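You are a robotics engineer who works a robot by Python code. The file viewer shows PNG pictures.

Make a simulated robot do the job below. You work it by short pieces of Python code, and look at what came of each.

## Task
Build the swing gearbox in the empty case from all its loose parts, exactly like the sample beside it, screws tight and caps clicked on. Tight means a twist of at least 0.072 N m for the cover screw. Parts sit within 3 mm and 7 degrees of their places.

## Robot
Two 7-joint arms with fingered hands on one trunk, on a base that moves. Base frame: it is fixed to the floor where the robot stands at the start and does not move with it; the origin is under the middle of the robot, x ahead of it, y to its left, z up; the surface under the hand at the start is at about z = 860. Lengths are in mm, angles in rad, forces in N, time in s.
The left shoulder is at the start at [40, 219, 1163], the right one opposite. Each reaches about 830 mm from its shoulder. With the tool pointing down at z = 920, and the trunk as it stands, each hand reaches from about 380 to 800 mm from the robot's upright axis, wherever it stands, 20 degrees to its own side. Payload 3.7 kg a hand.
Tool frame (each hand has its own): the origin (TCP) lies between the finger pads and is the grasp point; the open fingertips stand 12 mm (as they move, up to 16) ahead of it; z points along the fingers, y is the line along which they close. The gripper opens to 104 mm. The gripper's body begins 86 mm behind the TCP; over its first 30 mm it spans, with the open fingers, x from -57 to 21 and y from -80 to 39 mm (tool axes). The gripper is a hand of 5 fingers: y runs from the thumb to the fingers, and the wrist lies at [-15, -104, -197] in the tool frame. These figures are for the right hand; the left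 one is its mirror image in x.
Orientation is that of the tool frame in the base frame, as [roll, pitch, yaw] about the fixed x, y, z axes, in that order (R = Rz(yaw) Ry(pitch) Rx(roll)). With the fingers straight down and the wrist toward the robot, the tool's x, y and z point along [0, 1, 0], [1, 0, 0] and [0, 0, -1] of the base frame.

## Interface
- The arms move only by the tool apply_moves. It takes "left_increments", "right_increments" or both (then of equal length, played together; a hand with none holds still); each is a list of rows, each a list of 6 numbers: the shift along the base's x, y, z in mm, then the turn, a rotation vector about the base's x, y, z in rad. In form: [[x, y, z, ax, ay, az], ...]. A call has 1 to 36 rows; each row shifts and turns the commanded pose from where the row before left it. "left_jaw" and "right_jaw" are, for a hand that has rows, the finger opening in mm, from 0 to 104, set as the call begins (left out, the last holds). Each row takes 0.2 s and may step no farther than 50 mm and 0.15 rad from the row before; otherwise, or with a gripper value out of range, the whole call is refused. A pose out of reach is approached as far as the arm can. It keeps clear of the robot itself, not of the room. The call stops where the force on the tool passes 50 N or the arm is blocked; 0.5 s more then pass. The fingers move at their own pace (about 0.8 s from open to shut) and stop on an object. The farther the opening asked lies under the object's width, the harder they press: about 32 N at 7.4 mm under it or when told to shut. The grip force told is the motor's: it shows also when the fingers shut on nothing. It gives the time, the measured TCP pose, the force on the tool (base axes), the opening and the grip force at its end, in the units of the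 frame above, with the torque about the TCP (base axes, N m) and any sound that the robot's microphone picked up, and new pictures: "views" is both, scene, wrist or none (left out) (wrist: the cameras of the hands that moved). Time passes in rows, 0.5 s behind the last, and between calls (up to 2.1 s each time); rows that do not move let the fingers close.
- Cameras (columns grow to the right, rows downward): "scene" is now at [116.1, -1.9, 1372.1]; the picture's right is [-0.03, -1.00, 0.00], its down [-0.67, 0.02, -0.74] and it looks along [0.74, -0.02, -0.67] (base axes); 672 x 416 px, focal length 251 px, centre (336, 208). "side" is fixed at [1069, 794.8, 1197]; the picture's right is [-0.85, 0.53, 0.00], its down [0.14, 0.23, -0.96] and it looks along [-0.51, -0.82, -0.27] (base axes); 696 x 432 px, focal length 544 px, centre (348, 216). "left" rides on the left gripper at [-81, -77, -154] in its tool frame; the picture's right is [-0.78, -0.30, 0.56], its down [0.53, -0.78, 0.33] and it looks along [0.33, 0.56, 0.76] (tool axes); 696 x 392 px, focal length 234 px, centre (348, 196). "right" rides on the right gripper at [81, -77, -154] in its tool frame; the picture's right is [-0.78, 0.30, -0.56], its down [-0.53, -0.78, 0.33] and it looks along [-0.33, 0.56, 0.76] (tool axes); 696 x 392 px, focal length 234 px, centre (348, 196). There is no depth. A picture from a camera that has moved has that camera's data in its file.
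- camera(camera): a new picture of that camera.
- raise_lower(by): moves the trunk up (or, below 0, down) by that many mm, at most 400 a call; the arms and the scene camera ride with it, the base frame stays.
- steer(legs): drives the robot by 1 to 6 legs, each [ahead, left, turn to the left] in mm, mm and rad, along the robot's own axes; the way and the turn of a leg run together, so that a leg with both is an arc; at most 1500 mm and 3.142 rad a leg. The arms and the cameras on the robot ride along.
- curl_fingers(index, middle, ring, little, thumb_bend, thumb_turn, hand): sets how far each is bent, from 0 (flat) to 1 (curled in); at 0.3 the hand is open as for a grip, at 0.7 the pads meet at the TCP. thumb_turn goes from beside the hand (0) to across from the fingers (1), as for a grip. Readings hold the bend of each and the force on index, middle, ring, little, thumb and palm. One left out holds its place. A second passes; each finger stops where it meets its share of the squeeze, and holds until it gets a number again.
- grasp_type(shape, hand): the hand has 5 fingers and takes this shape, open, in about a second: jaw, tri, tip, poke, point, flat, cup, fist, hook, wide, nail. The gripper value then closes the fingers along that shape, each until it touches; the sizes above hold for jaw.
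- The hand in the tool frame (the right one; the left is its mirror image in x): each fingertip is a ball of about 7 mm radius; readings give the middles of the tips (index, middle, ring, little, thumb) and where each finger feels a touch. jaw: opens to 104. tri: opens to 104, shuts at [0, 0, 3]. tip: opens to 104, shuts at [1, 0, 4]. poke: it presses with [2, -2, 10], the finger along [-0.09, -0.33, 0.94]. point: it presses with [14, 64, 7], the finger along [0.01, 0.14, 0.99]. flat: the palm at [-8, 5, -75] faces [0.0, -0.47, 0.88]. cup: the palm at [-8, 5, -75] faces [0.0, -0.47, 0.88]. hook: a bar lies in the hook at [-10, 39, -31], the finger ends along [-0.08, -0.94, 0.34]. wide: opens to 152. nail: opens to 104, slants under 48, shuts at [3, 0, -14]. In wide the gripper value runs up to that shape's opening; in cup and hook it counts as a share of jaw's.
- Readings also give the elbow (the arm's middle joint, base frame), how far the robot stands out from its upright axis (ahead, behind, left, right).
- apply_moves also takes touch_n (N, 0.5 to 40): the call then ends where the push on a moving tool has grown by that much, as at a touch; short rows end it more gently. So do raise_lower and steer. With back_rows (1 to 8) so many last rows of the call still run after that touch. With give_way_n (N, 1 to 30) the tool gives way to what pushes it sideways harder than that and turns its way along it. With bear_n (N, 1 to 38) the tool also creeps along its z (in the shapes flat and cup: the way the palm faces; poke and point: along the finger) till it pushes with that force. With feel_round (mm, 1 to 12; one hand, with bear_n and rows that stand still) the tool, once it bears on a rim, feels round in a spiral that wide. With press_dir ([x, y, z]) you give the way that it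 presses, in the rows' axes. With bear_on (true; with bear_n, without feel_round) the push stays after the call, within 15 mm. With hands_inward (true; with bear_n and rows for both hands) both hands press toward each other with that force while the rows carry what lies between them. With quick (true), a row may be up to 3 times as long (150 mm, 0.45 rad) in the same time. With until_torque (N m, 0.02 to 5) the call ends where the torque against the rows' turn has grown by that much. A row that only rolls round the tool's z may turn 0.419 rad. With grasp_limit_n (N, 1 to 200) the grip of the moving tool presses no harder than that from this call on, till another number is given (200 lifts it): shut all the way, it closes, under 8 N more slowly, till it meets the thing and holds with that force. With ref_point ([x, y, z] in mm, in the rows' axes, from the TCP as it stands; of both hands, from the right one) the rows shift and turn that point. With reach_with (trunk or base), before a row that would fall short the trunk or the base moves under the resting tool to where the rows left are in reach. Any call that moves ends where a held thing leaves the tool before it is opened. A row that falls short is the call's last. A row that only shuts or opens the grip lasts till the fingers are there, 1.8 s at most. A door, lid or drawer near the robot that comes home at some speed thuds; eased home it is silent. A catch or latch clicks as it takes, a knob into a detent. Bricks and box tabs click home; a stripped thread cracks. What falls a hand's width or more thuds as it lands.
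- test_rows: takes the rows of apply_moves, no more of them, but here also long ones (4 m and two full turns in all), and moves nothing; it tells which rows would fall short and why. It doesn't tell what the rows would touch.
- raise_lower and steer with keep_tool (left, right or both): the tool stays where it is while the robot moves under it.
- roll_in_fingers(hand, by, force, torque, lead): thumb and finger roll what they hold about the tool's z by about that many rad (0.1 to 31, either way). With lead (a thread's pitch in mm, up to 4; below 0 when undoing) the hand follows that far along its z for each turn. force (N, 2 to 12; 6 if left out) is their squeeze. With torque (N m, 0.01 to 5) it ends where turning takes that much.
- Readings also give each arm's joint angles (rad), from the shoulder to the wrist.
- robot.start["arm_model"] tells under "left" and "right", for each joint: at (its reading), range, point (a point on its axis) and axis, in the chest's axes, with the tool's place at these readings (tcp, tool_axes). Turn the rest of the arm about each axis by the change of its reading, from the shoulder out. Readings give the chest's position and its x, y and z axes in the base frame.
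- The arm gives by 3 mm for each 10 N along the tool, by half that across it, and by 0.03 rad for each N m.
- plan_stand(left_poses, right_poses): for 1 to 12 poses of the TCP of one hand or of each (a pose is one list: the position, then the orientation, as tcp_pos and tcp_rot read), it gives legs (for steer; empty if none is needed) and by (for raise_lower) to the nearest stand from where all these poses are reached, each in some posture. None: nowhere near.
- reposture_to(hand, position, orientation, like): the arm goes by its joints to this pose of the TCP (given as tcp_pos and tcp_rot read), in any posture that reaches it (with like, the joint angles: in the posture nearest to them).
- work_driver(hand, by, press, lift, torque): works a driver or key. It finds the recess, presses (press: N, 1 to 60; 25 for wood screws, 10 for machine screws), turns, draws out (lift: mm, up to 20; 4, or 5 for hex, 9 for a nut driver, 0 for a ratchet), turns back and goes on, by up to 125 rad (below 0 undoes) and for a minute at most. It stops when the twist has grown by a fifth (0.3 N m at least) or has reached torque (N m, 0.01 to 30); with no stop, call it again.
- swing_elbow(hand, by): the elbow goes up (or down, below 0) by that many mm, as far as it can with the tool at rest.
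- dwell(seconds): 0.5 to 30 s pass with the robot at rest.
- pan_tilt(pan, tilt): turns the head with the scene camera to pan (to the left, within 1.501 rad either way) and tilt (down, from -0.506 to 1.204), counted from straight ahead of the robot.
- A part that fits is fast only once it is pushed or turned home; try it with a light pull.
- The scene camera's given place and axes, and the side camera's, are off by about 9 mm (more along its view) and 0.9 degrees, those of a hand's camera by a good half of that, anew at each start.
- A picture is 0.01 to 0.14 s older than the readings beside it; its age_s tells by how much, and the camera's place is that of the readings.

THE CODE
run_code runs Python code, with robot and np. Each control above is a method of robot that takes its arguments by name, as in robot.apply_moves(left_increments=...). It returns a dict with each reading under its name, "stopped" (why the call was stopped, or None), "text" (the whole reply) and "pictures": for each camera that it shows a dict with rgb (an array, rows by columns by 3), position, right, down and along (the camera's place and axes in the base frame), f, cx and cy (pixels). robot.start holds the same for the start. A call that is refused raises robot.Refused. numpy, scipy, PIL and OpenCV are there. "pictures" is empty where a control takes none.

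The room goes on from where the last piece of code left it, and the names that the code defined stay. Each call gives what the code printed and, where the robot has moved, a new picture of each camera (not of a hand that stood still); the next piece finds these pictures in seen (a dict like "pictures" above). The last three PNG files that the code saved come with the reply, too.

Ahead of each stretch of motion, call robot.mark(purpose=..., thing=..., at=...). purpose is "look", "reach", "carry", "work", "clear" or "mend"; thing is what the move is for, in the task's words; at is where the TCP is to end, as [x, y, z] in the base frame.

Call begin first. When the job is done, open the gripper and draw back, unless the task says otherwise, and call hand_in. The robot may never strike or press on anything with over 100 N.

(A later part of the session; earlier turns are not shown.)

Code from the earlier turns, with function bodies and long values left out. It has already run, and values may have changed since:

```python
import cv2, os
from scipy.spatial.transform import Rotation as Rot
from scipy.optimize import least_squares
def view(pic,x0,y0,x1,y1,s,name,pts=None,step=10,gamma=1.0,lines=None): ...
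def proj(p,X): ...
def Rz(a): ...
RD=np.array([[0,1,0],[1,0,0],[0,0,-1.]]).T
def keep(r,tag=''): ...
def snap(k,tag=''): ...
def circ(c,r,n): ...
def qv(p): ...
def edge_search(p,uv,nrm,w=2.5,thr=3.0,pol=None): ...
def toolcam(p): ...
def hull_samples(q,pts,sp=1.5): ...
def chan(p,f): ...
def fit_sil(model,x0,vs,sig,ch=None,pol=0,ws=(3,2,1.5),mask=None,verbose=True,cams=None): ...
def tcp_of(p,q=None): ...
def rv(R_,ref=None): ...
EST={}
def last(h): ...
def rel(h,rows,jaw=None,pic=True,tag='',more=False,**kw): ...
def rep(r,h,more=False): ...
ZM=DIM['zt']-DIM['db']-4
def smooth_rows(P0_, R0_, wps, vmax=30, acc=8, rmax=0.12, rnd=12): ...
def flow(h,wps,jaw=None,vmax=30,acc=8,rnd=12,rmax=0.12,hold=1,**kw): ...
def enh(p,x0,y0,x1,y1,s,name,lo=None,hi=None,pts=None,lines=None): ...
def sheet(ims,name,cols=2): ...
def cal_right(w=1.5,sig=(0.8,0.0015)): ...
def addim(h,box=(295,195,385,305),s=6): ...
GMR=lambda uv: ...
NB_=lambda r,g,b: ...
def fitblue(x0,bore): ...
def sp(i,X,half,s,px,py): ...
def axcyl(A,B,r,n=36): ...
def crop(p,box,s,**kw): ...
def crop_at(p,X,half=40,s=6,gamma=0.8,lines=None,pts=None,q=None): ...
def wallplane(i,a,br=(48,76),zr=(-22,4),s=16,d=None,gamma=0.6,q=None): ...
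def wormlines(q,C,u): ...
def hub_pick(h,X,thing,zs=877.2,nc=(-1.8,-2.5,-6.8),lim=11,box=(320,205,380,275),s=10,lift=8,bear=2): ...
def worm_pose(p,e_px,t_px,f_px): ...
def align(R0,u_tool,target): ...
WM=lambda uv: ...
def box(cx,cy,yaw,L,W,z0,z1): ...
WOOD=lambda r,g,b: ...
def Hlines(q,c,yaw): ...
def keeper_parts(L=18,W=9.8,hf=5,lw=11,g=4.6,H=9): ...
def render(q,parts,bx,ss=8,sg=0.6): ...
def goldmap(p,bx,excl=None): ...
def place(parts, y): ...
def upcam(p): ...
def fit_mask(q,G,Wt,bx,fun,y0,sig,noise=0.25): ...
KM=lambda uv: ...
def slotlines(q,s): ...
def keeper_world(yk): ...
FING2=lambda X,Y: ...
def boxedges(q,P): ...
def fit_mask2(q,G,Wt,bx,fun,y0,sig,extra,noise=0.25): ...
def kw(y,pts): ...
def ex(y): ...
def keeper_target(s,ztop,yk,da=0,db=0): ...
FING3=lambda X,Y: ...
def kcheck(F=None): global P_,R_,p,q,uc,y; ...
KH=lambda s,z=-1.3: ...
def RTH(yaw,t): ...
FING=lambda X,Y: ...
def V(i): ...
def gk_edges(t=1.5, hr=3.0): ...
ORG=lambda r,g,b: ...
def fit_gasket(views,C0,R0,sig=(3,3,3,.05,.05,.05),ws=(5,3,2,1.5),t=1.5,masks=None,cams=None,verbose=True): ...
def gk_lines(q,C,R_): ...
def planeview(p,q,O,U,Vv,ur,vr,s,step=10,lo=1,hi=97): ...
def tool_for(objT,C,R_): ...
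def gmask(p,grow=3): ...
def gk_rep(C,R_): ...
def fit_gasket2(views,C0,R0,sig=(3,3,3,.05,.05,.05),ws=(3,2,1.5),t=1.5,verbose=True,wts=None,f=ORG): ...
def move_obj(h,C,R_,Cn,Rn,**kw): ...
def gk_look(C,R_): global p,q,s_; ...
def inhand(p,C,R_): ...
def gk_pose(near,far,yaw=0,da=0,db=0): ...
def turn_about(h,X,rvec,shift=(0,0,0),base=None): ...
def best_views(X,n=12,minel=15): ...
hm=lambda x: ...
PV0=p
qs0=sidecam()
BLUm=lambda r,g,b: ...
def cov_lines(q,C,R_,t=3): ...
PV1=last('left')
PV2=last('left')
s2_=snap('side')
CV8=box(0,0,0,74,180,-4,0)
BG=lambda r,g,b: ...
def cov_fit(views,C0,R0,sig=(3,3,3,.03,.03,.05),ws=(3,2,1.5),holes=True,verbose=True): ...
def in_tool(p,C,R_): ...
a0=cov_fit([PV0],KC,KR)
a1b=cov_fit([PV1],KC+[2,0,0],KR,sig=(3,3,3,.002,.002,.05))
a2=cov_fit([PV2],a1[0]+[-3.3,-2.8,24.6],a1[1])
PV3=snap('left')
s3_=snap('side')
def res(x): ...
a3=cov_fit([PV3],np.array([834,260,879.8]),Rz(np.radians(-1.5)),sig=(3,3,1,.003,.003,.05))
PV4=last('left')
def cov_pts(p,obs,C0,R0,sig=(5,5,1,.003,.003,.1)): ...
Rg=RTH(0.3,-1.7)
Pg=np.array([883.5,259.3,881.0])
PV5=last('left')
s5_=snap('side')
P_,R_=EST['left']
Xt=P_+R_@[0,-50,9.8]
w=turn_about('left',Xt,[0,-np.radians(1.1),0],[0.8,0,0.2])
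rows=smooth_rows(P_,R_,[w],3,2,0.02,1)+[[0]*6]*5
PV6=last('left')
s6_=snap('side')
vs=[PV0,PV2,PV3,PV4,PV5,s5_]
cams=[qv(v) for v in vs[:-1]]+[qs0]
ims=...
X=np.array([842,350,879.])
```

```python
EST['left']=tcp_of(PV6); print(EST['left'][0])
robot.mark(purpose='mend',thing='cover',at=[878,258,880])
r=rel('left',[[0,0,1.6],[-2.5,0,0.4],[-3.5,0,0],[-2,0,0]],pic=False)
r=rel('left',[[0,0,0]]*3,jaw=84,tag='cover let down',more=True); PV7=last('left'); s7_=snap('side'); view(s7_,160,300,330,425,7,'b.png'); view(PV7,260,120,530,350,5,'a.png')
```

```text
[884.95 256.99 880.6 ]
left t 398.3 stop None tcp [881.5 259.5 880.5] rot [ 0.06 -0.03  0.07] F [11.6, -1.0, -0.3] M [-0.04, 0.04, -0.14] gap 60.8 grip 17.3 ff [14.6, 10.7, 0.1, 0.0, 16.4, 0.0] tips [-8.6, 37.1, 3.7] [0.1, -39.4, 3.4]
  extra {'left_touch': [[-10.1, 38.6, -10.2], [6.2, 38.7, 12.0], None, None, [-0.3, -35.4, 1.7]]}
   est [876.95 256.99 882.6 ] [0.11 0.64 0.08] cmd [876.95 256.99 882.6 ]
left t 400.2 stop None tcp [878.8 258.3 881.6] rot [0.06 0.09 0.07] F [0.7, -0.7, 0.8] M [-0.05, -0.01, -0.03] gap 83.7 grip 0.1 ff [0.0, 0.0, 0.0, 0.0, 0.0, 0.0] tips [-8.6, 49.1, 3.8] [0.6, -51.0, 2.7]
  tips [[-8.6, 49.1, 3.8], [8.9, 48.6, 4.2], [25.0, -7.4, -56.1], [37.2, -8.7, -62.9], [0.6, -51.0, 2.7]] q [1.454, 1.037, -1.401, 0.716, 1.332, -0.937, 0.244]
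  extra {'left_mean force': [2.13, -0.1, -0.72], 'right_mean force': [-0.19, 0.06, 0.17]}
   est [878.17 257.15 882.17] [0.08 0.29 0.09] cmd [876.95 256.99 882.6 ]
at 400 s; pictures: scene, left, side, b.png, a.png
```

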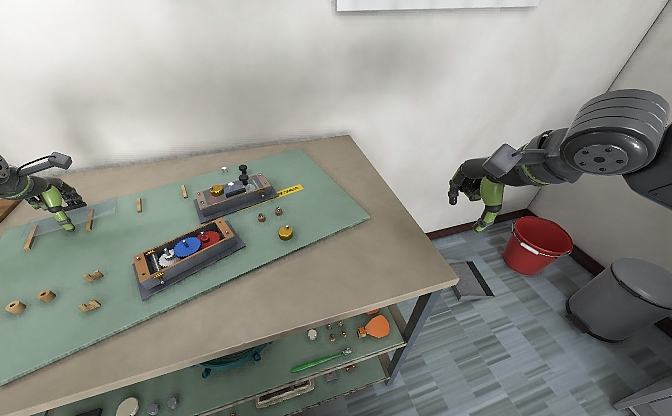

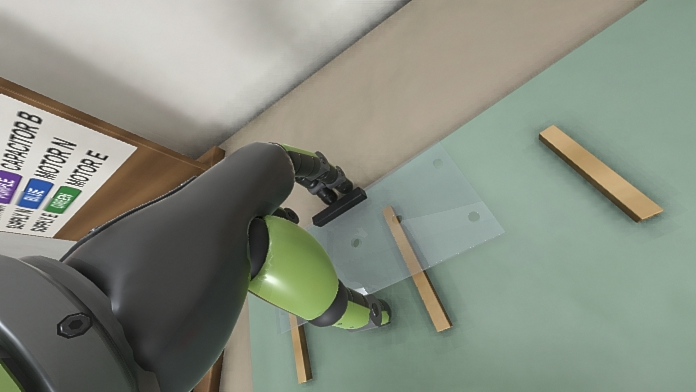

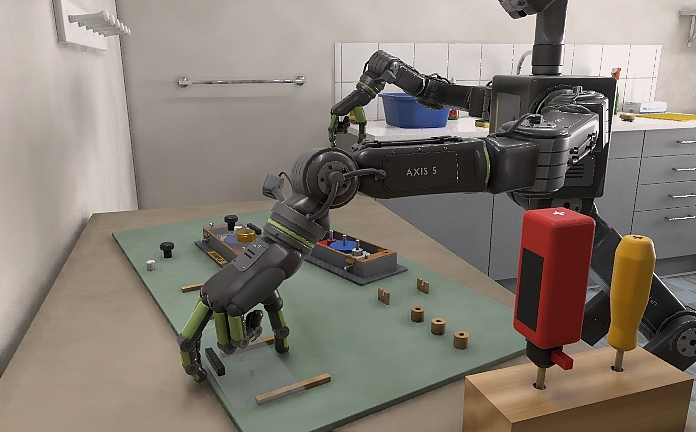

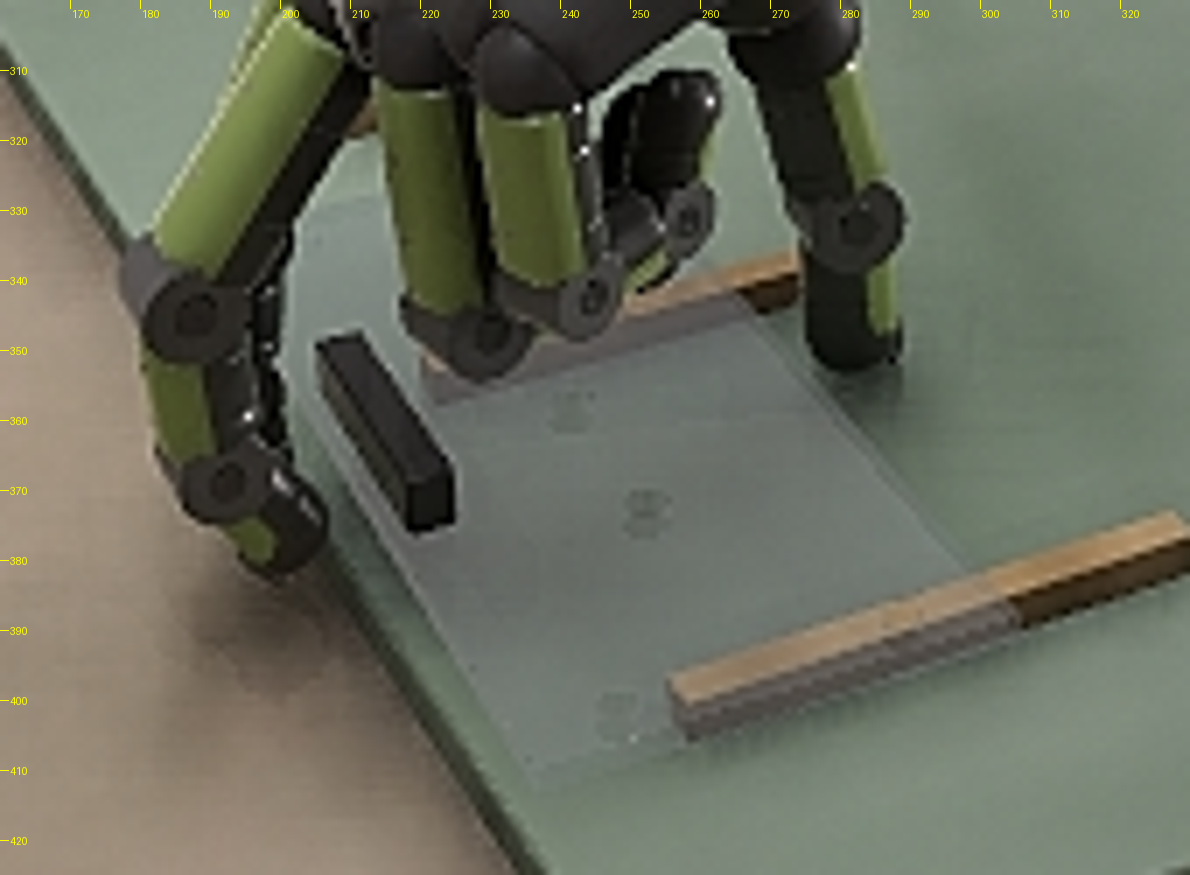

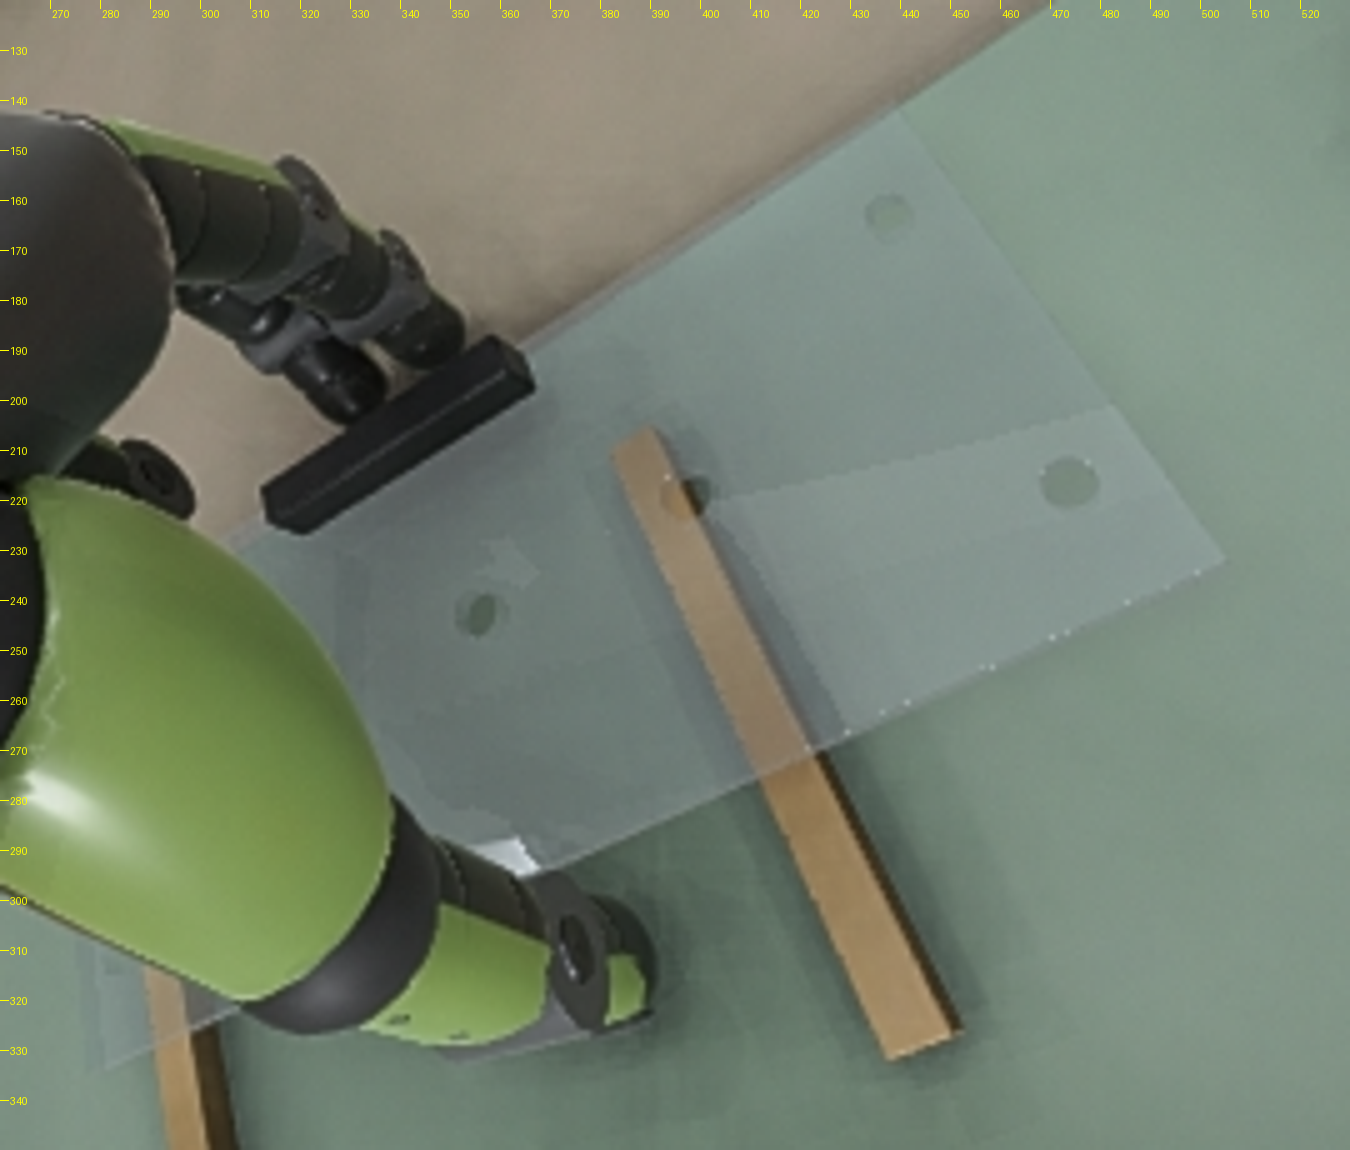

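```python
a7=cov_pts(PV7,[([22,-81,-1],(437.8,162.7)),([-22,-81,-1],(473.8,216.3)),([0,-2,-0.5],(356,243)),([-37,90,-4],(281.5,333.3)),([-37,-90,0],(505,232))],np.array([879,258.5,880.3]),Rz(-0.04))
a7=cov_fit([PV7],*a7,sig=(3,3,2,.003,.003,.05)); in_tool(PV7,*a7)
yaw7=np.degrees(np.arctan2(a7[1][1,0],a7[1][0,0]))
Rg=RTH(yaw7,0.6); Pg=np.array([max(880.5,a7[0][0]),a7[0][1]-0.3,881.3]); print(Pg,EST['left'][0],tcp_of(PV7)[0])
r=flow('left',[(Pg,Rg)],vmax=3,acc=1.5,rmax=0.03,rnd=1,hold=0,pic=False)
r=rel('left',[[0,0,-0.6]]*4,touch_n=1.5,tag='cover low3',more=True); PV8=last('left'); s8_=snap('side'); view(s8_,160,300,330,425,7,'b.png')
a8=cov_fit([PV8],*a7,sig=(3,3,2,.003,.003,.05)); in_tool(PV8,*a8)
```

```text
pts [879.14 257.24 879.68] [-0.01  0.   -1.87] [-0.2  0.4 -0.2  0.4 -0.5 -0.7  0.2  0.1  0.5 -0.3]
cover [878.68 257.29 880.08] [-0.01  0.   -1.66] n [175] med 0.23
  in tool [ 1.07 -0.5   2.08] [-0.02 -0.07  1.79]
[880.5  256.99 881.3 ] [878.17 257.15 882.17] [879.18 256.22 882.15]
rows 3
left t 401.0 stop None tcp [878.7 260.1 880. ] rot [ 0.22 -0.49 -1.19] F [-0.3, -1.4, 0.4] M [-0.01, 0.04, -0.01] gap 83.6 grip 0.1 ff [0.0, 0.0, 0.1, 0.0, 0.6, 0.0] tips [-8.6, 49.1, 3.8] [0.0, -50.9, 2.6]
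  extra {'left_touch': [None, None, None, None, [-0.4, -53.7, 9.8]]}
   est [878.7 260.1 880. ] [ 0.22 -0.49 -1.19] cmd [880.5  256.99 881.3 ]
left t 402.2 stop stopped in row 4 (left hand): the force on the tool changed by as much as was asked; the commanded pose now lies on the row's line, as far along as the tool got tcp [878.  259.9 879.1] rot [ 0.22 -0.49 -1.19] F [0.0, -0.2, -0.2] M [0.0, 0.03, 0.02] gap 81.5 grip 0.1 ff [0.0, 0.0, 0.0, 0.0, 0.9, 0.0] tips [-8.6, 49.1, 3.8] [-1.1, -49.4, 3.1]
  tips [[-8.6, 49.1, 3.8], [8.9, 48.6, 4.2], [25.0, -7.4, -56.1], [36.2, -9.0, -61.1], [-1.1, -49.4, 3.1]] q [1.442, 1.044, -1.391, 0.719, 1.344, -0.92, 0.213]
  extra {'left_touch': [None, None, None, None, [-4.3, -52.6, 10.2]], 'stopped in row 4 (left hand)': "the force on the tool changed by as much as was asked; the commanded pose now lies on the row's line, as far along as the tool got"}
   est [877.88 259.16 879.74] [ 0.16 -0.52 -1.13] cmd [878.7 260.1 877.6]
cover [877.16 257.91 880.2 ] [ 0.06 -0.06 -1.27] n [184] med 0.28
  in tool [-0.52 -0.6   0.17] [ 0.48 -0.05  0.2 ]
at 402 s; pictures: scene, side, b.png
```

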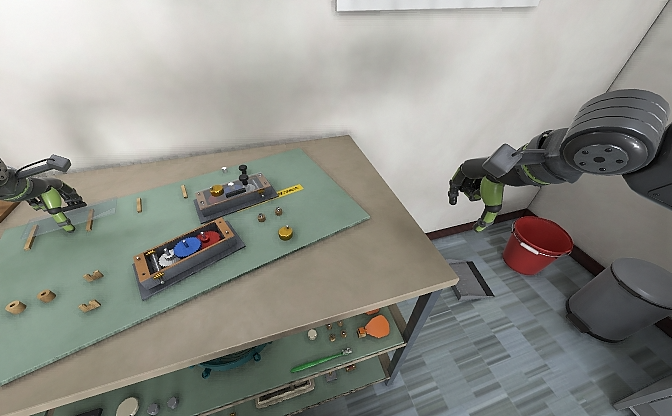

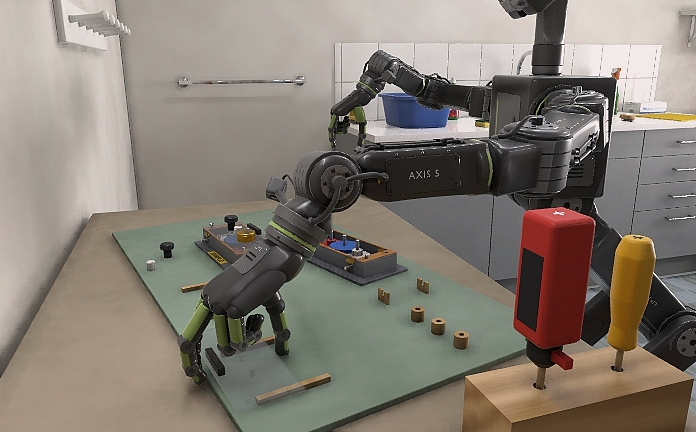

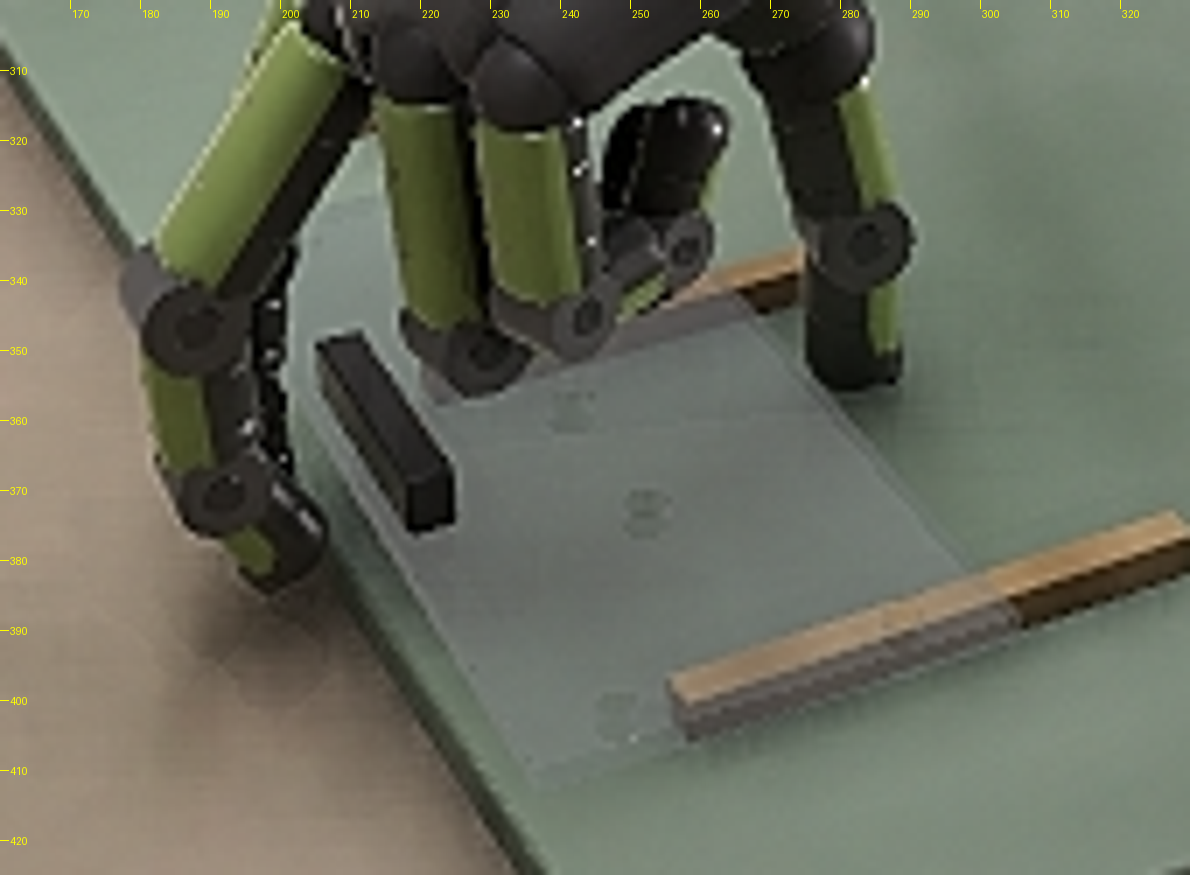

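```python
r=rel('left',[[0,0,0]]*5,jaw=0,grasp_limit_n=11,tag='cover shut3',more=True); PV9=last('left'); s9_=snap('side'); view(s9_,160,300,330,425,7,'b.png')
a9=cov_fit([PV9],a8[0]+[1,0,0],a8[1],sig=(3,3,2,.02,.02,.05),ws=(4,3,2,1.5)); in_tool(PV9,*a9)
enh(PV9,260,120,530,350,5,'a.png',lo=90,hi=190,lines=cov_lines(qv(PV9),*a9,4))
```

```text
left t 404.2 stop None tcp [877.5 259.6 879.4] rot [ 0.23 -0.38 -1.19] F [-0.5, -0.2, 2.4] M [-0.01, 0.14, 0.0] gap 67.9 grip 10.9 ff [5.8, 4.7, 0.0, 0.0, 13.5, 0.0] tips [-9.2, 40.1, 4.0] [-0.2, -43.3, 3.5]
  tips [[-9.2, 40.1, 4.0], [9.3, 41.6, 4.5], [24.8, -6.1, -64.2], [35.9, -7.0, -69.0], [-0.2, -43.3, 3.5]] q [1.443, 1.04, -1.391, 0.712, 1.346, -0.925, 0.209]
  extra {'left_mean force': [-0.34, 0.03, 2.24], 'left_touch': [[-9.7, 36.4, 4.4], [9.1, 36.0, 3.4], None, None, [-1.0, -40.0, 4.4]], 'right_mean force': [-0.1, -0.05, -0.19]}
   est [877.53 258.83 879.91] [ 0.19 -0.43 -1.14] cmd [877.88 259.16 879.74]
cover [876.66 257.06 880.19] [ 0.08 -0.66 -2.06] n [175] med 0.21
  in tool [-0.57 -0.43  0.46] [-0.29 -0.12  0.97]
at 404 s; pictures: scene, left, side, b.png, a.png
```

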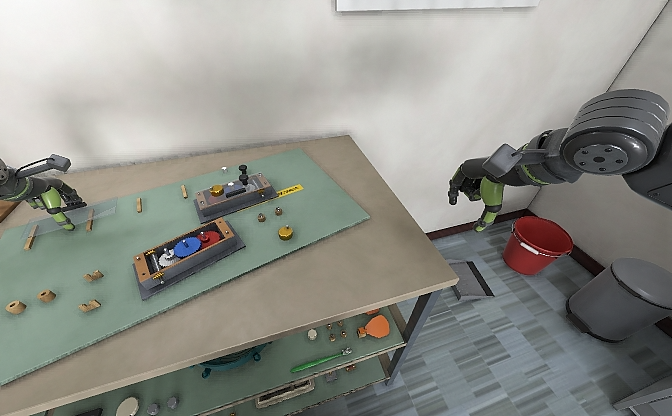

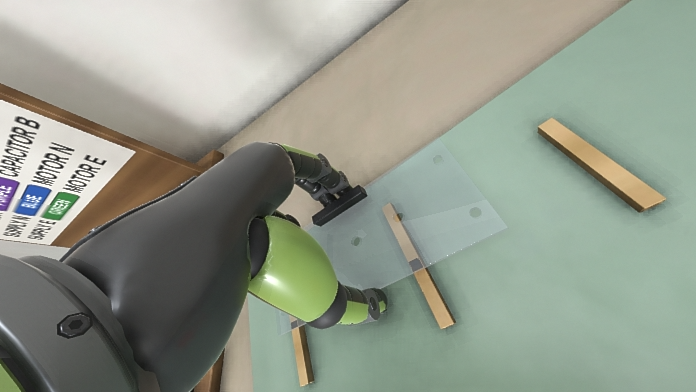

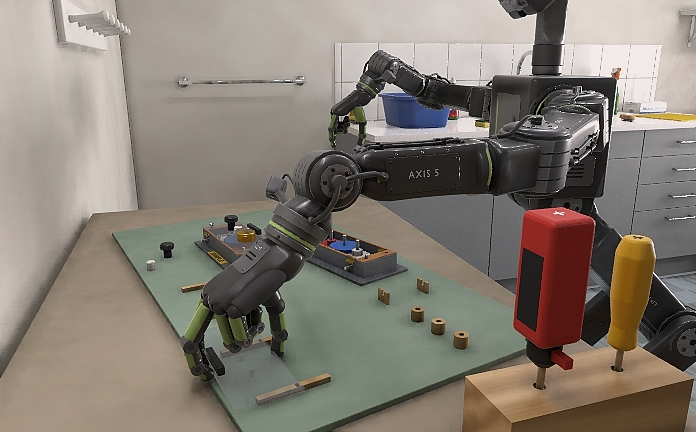

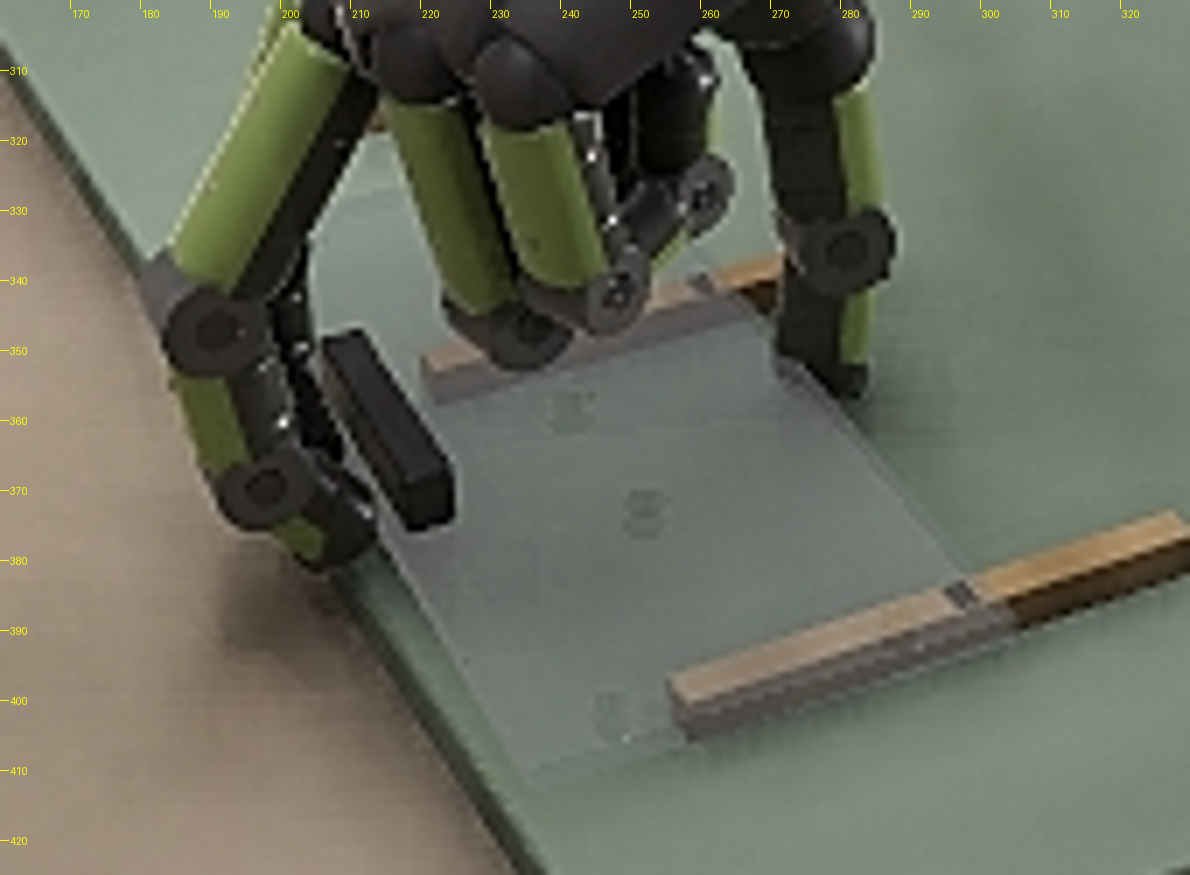

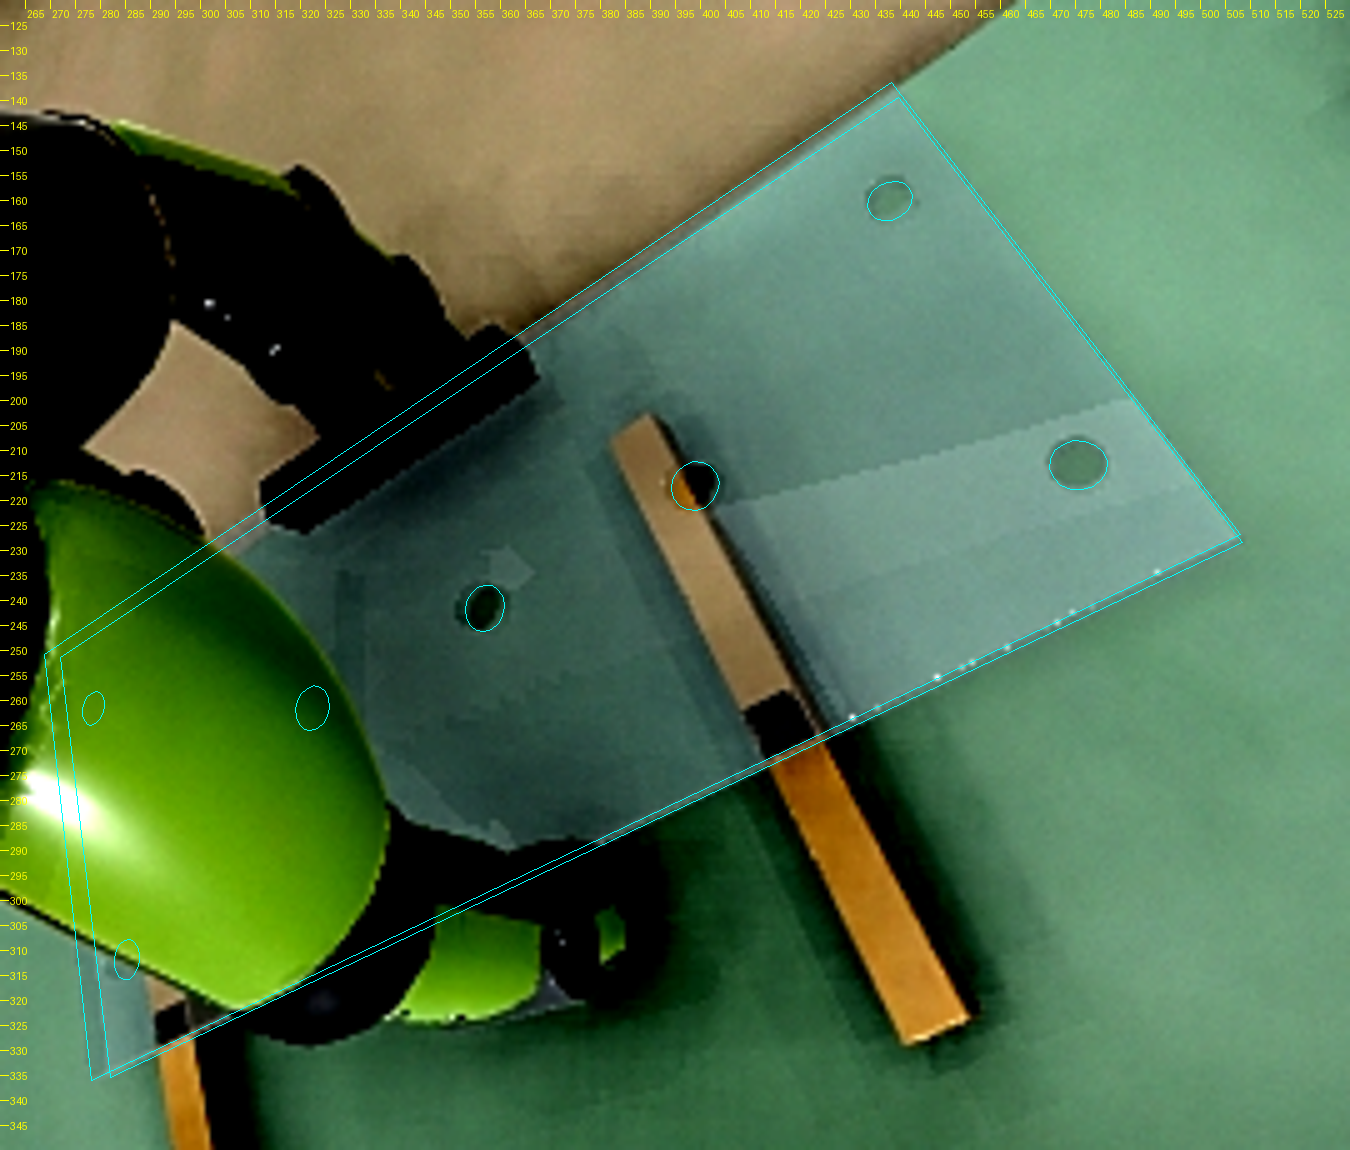

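```python
robot.mark(purpose='carry',thing='cover',at=[873,258,888])
r=rel('left',[[0,0,2],[-1,0,3],[-3,0,3]],tag='cover lift2',more=True); PA=last('left')
r=robot.dwell(seconds=0.8); keep(r); rep(r,'left',True); PB=snap('left')
def shift_px(p1,p2,box_):
    x0,y0,x1,y1=box_; f=lambda p:cv2.GaussianBlur(np.asarray(p['rgb'],np.float32)[y0:y1,x0:x1].mean(2),(0,0),0.8)
    a,b=f(p1),f(p2); a=np.clip(a,40,80); b=np.clip(b,40,80); Wm=np.eye(2,3,dtype=np.float32)
    try: cv2.findTransformECC(a,b,Wm,cv2.MOTION_TRANSLATION,(3,100,1e-6),None,1)
    except Exception as e: return None
    return Wm[:,2].round(2)
for pa,pb in ((PV9,PA),(PA,PB)): print('handle ends',shift_px(pa,pb,(352,180,372,204)),shift_px(pa,pb,(306,210,328,231)))
for v in (PA,PB):
    Pt,Rt_=tcp_of(v); T9=in_tool(PV9,*a9) if v is PA else T9
    a_=cov_fit([v],Pt+Rt_@T9[0],Rt_@T9[1],sig=(3,3,2,.02,.02,.05)); in_tool(v,*a_)
enh(PB,260,120,530,350,5,'a.png',lo=90,hi=190,lines=cov_lines(qv(PB),*a_,4))
```

```text
left t 405.5 stop None tcp [875.4 260.  888.5] rot [ 0.22 -0.61 -1.19] F [-1.4, -0.1, -0.5] M [0.0, 0.01, -0.01] gap 68.4 grip 10.3 ff [6.0, 4.9, 0.0, 0.0, 10.9, 0.0] tips [-9.2, 40.1, 4.0] [-0.2, -43.3, 3.5]
  tips [[-9.2, 40.1, 4.0], [9.3, 41.6, 4.5], [25.1, -5.1, -65.2], [37.8, -6.1, -70.2], [-0.2, -43.3, 3.5]] q [1.454, 1.066, -1.391, 0.764, 1.328, -0.939, 0.239]
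  extra {'left_touch': [[-8.8, 36.0, 3.7], [8.7, 36.2, 3.3], None, None, [-0.1, -37.4, 3.3]]}
   est [874.6  259.1  888.21] [ 0.19 -0.53 -1.16] cmd [873.53 258.83 887.91]
left t 406.3 stop None tcp [875.5 259.9 888.4] rot [ 0.22 -0.61 -1.19] F [0.3, -0.6, -0.5] M [0.03, 0.01, -0.01] gap 68.4 grip 11.0 ff [6.1, 4.9, 0.0, 0.0, 11.0, 0.0] tips [-9.2, 40.1, 4.0] [-0.2, -43.3, 3.5]
  tips [[-9.2, 40.1, 4.0], [9.3, 41.6, 4.5], [25.1, -5.1, -65.2], [37.8, -6.1, -70.2], [-0.2, -43.3, 3.5]] q [1.452, 1.066, -1.391, 0.763, 1.328, -0.939, 0.237]
  extra {'left_mean force': [-0.22, -0.06, -0.74], 'left_touch': [[-9.1, 36.5, 4.0], [9.0, 35.9, 4.4], None, None, [0.1, -37.8, 2.9]], 'right_mean force': [0.01, -0.1, 0.16]}
handle ends [-0.5   0.18] [ 0.22 -0.38]
handle ends [ 0.05 -0.04] [-0.01  0.03]
  in tool [-0.57 -0.43  0.46] [-0.29 -0.12  0.97]
cover [874.86 258.05 887.49] [ 0.27  0.71 -2.44] n [188] med 0.22
  in tool [-0.53 -0.37  0.82] [1.3  0.13 1.28]
cover [874.83 257.95 887.43] [ 0.18  0.9  -2.46] n [188] med 0.25
  in tool [-0.54 -0.39  0.83] [1.48 0.07 1.29]
at 406 s; pictures: scene, left, side, a.png
```

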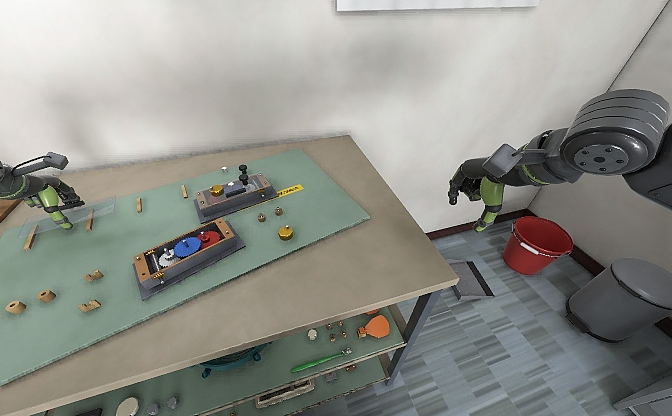

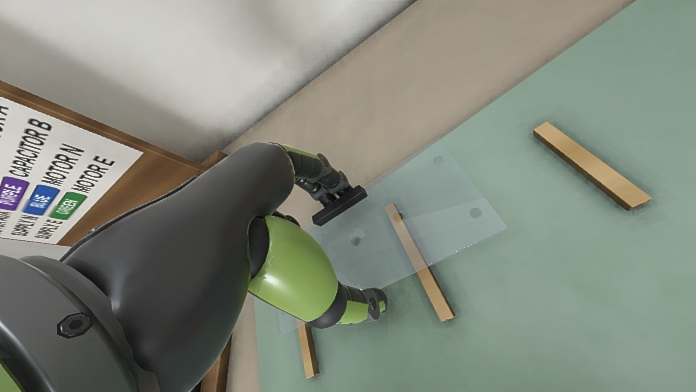

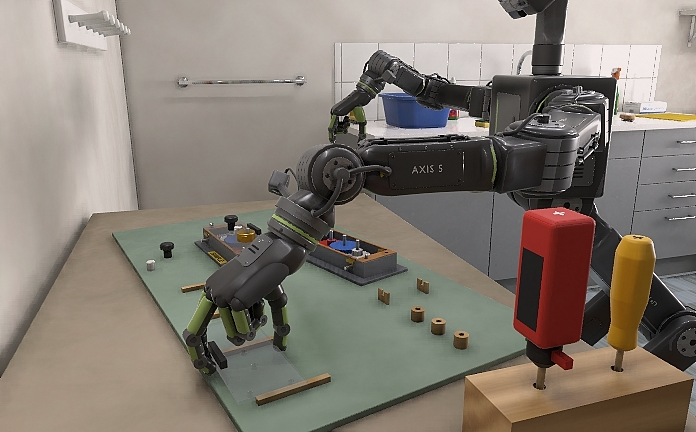

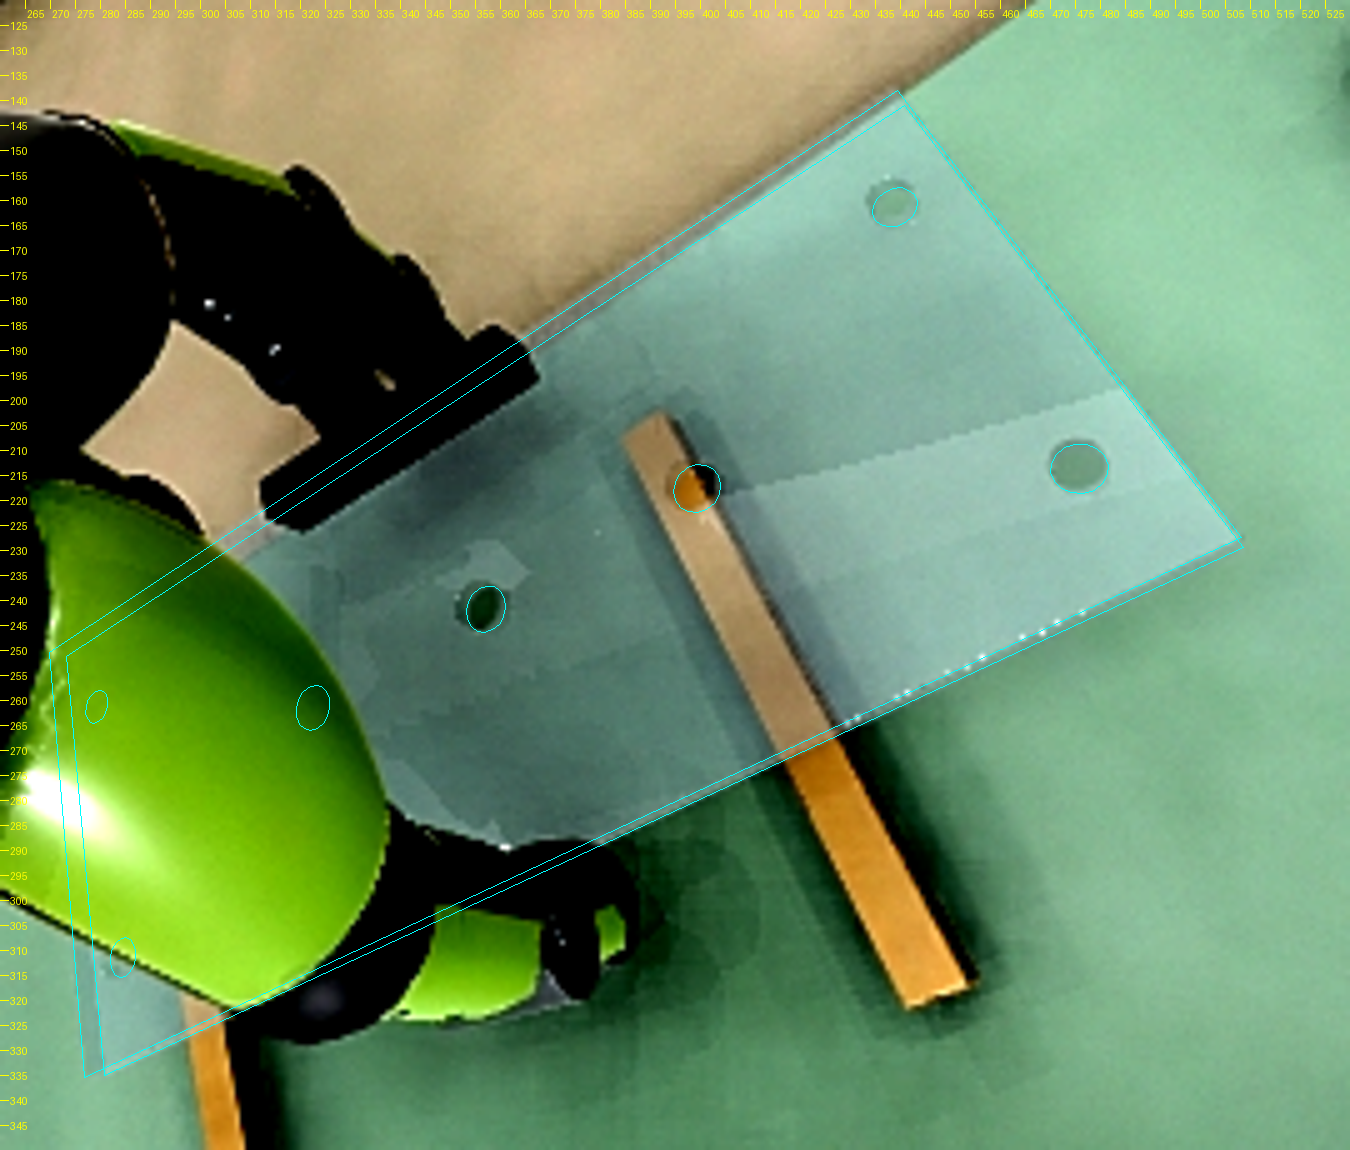

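```python
HOLES=[((0,33),3.9),((0,-2),3.9),((0,-39.1),3.9),((22,81),3.3),((22,-81),3.3),((-22,81),3.3),((-22,-81),3.3)]
def cov_fit2(p,T0,sig=(2,2,2,.02,.02,.03),ws=(3,2,1.5),far=True,free=False,hp=None,verbose=True,use=(1,2,4,6),edges=True):
    # fit in the tool frame; top rims of holes, plate outline, handle outline
    q=toolcam(p); C0,R0=T0; hp=np.array(HP if hp is None else hp,float); x=np.r_[np.zeros(6),hp]
    pl=lambda x:(C0+x[:3],Rot.from_rotvec(x[3:6]).as_matrix()@R0)
    hnd=lambda x:box(x[6],x[7],0,x[8],x[9],0,x[10])
    rgb=np.asarray(p['rgb'],float); col=lambda u:rgb[np.clip(u[:,1].astype(int),0,391),np.clip(u[:,0].astype(int),0,695)]
    def rim(x,k): 
        return circ([*HOLES[k][0],0],x[11] if k<3 else x[12],20)
    for w in ws:
        C,R_=pl(x)
        uv,n=hull_samples(q,CV8@R_.T+C); off,ok,st=edge_search(chan(p,BG),uv,n,w,thr=4,pol=np.full(len(uv),-1))
        for d in(-4,-2,2,4):
            c=col(uv+d*n); ok&=(c.mean(1)>85)&(c[:,0]<c[:,1]-3)&(c[:,1]-c[:,2]<35)
        if not far: ok&=~((n[:,1]<-0.5)&(n[:,0]<0))
        if not edges: ok[:]=False
        M1=(((uv+off[:,None]*n)*n).sum(1)[ok],n[ok])
        uv,n=hull_samples(q,hnd(x)@R_.T+C,1.0); off,ok,st=edge_search(p,uv,n,w,thr=8,pol=np.full(len(uv),1))
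        ok&=(col(uv+3*n).mean(1)>HTH)&(col(uv-2*n).mean(1)<70); M2=(((uv+off[:,None]*n)*n).sum(1)[ok],n[ok])
        M3=[]
        for k in use:
            L,tg=rim(x,k); uv=proj(q,L@R_.T+C); t=proj(q,(L+.1*tg)@R_.T+C)-uv; t/=np.linalg.norm(t,axis=1)[:,None]; n=np.c_[t[:,1],-t[:,0]]; n*=np.sign(((uv-uv.mean(0))*n).sum(1))[:,None]
            off,ok,st=edge_search(chan(p,BLUm),uv,n,min(w,1.5),thr=1.5,pol=np.full(len(uv),1))
            if k in(1,2): ok&=n[:,0]>0.2   # side where the top rim bounds the see-through
            M3.append((k,ok,(uv+off[:,None]*n)[ok],n[ok]))
        def res(x):
            C,R_=pl(x); R2=[x[:6]/np.array(sig),(x[6:]-hp)/(1. if free else .01)]; rb=lambda r:np.sign(r)*np.sqrt(2*np.log1p(r**2/2))
            R2.append(rb(((proj(q,CV8@R_.T+C)@M1[1].T).max(0)-M1[0])/0.5)); R2.append(rb(((proj(q,hnd(x)@R_.T+C)@M2[1].T).max(0)-M2[0])/0.3))
            for k,ok,uv,n in M3: R2.append(rb(((proj(q,rim(x,k)[0][ok]@R_.T+C)-uv)*n).sum(1)/0.4))
            return np.concatenate(R2)
        o=least_squares(res,x,x_scale=[1,1,1,.005,.005,.005]+[1]*7); x=o.x
    T=pl(x)
    if verbose: print(p['id'],'in tool',T[0].round(2),np.degrees(Rot.from_matrix(T[1]@RD).as_rotvec()),'n',len(M1[0]),len(M2[0]),[int(m[1].sum()) for m in M3],'med',(np.median(np.abs(o.fun))*.4).round(2),x[6:] if free else '')
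    return T,x[6:]
HP=[31.5,0,7,50,9,3.7,3.2]; HTH=85
hps=[]
for v,a in ((PV0,a0),(PV1,a1b),(PV2,a2),(PV3,a3)):
    Pt,Rt_=tcp_of(v); T0=(Rt_.T@(a[0]-Pt),Rt_.T@a[1]); T,hp=cov_fit2(v,T0,free=True); hps.append(hp)
HP=np.mean(hps[:3],0); print(HP)
Pt,Rt_=tcp_of(PV9); T9=(Rt_.T@(a9[0]-Pt),Rt_.T@a9[1])
for v in (PV8,PV9,PA,PB): T,_=cov_fit2(v,T9,far=False)
CT=T
qt=toolcam(PB); enh(PB,260,120,530,350,5,'a.png',lo=60,hi=190,lines=cov_lines(qt,*T,4),pts=proj(qt,box(HP[0],HP[1],0,HP[2],HP[3],0,HP[4])@T[1].T+T[0]))
```

```text
237 in tool [-0.77  0.18 45.1 ] [-1.29  0.52 -0.39] n 229 122 [8, 8, 20, 20] med 0.13 [31.28  0.04  7.34 49.01  9.4   3.54  3.  ]
241 in tool [1.56 1.16 2.09] [1.04 0.19 0.07] n 231 107 [8, 9, 20, 20] med 0.12 [31.44  0.25  7.09 49.31  9.34  3.56  2.99]
243 in tool [1.36 1.1  2.66] [0.55 0.54 0.  ] n 254 107 [8, 9, 19, 20] med 0.1 [31.37  0.23  7.15 49.34  9.15  3.53  3.05]
247 in tool [ 4.11 -3.95 35.67] [0.72 0.09 0.55] n 294 68 [8, 8, 20, 20] med 0.17 [31.18  1.14  7.15 51.23  9.46  3.48  2.96]
[31.36  0.17  7.19 49.22  9.3   3.54  3.01]
257 in tool [-0.52 -0.4  -0.13] [ 0.87 -0.3   0.84] n 184 109 [8, 9, 20, 20] med 0.19 
259 in tool [-0.61 -0.49  0.54] [-0.03  0.01  1.  ] n 176 109 [8, 9, 20, 20] med 0.12 
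261 in tool [-0.59 -0.41  0.62] [-0.12  0.45  1.11] n 188 112 [8, 9, 20, 20] med 0.12 
262 in tool [-0.59 -0.43  0.55] [-0.03  0.37  1.15] n 188 111 [8, 9, 20, 20] med 0.13
at 406 s; pictures: a.png
```

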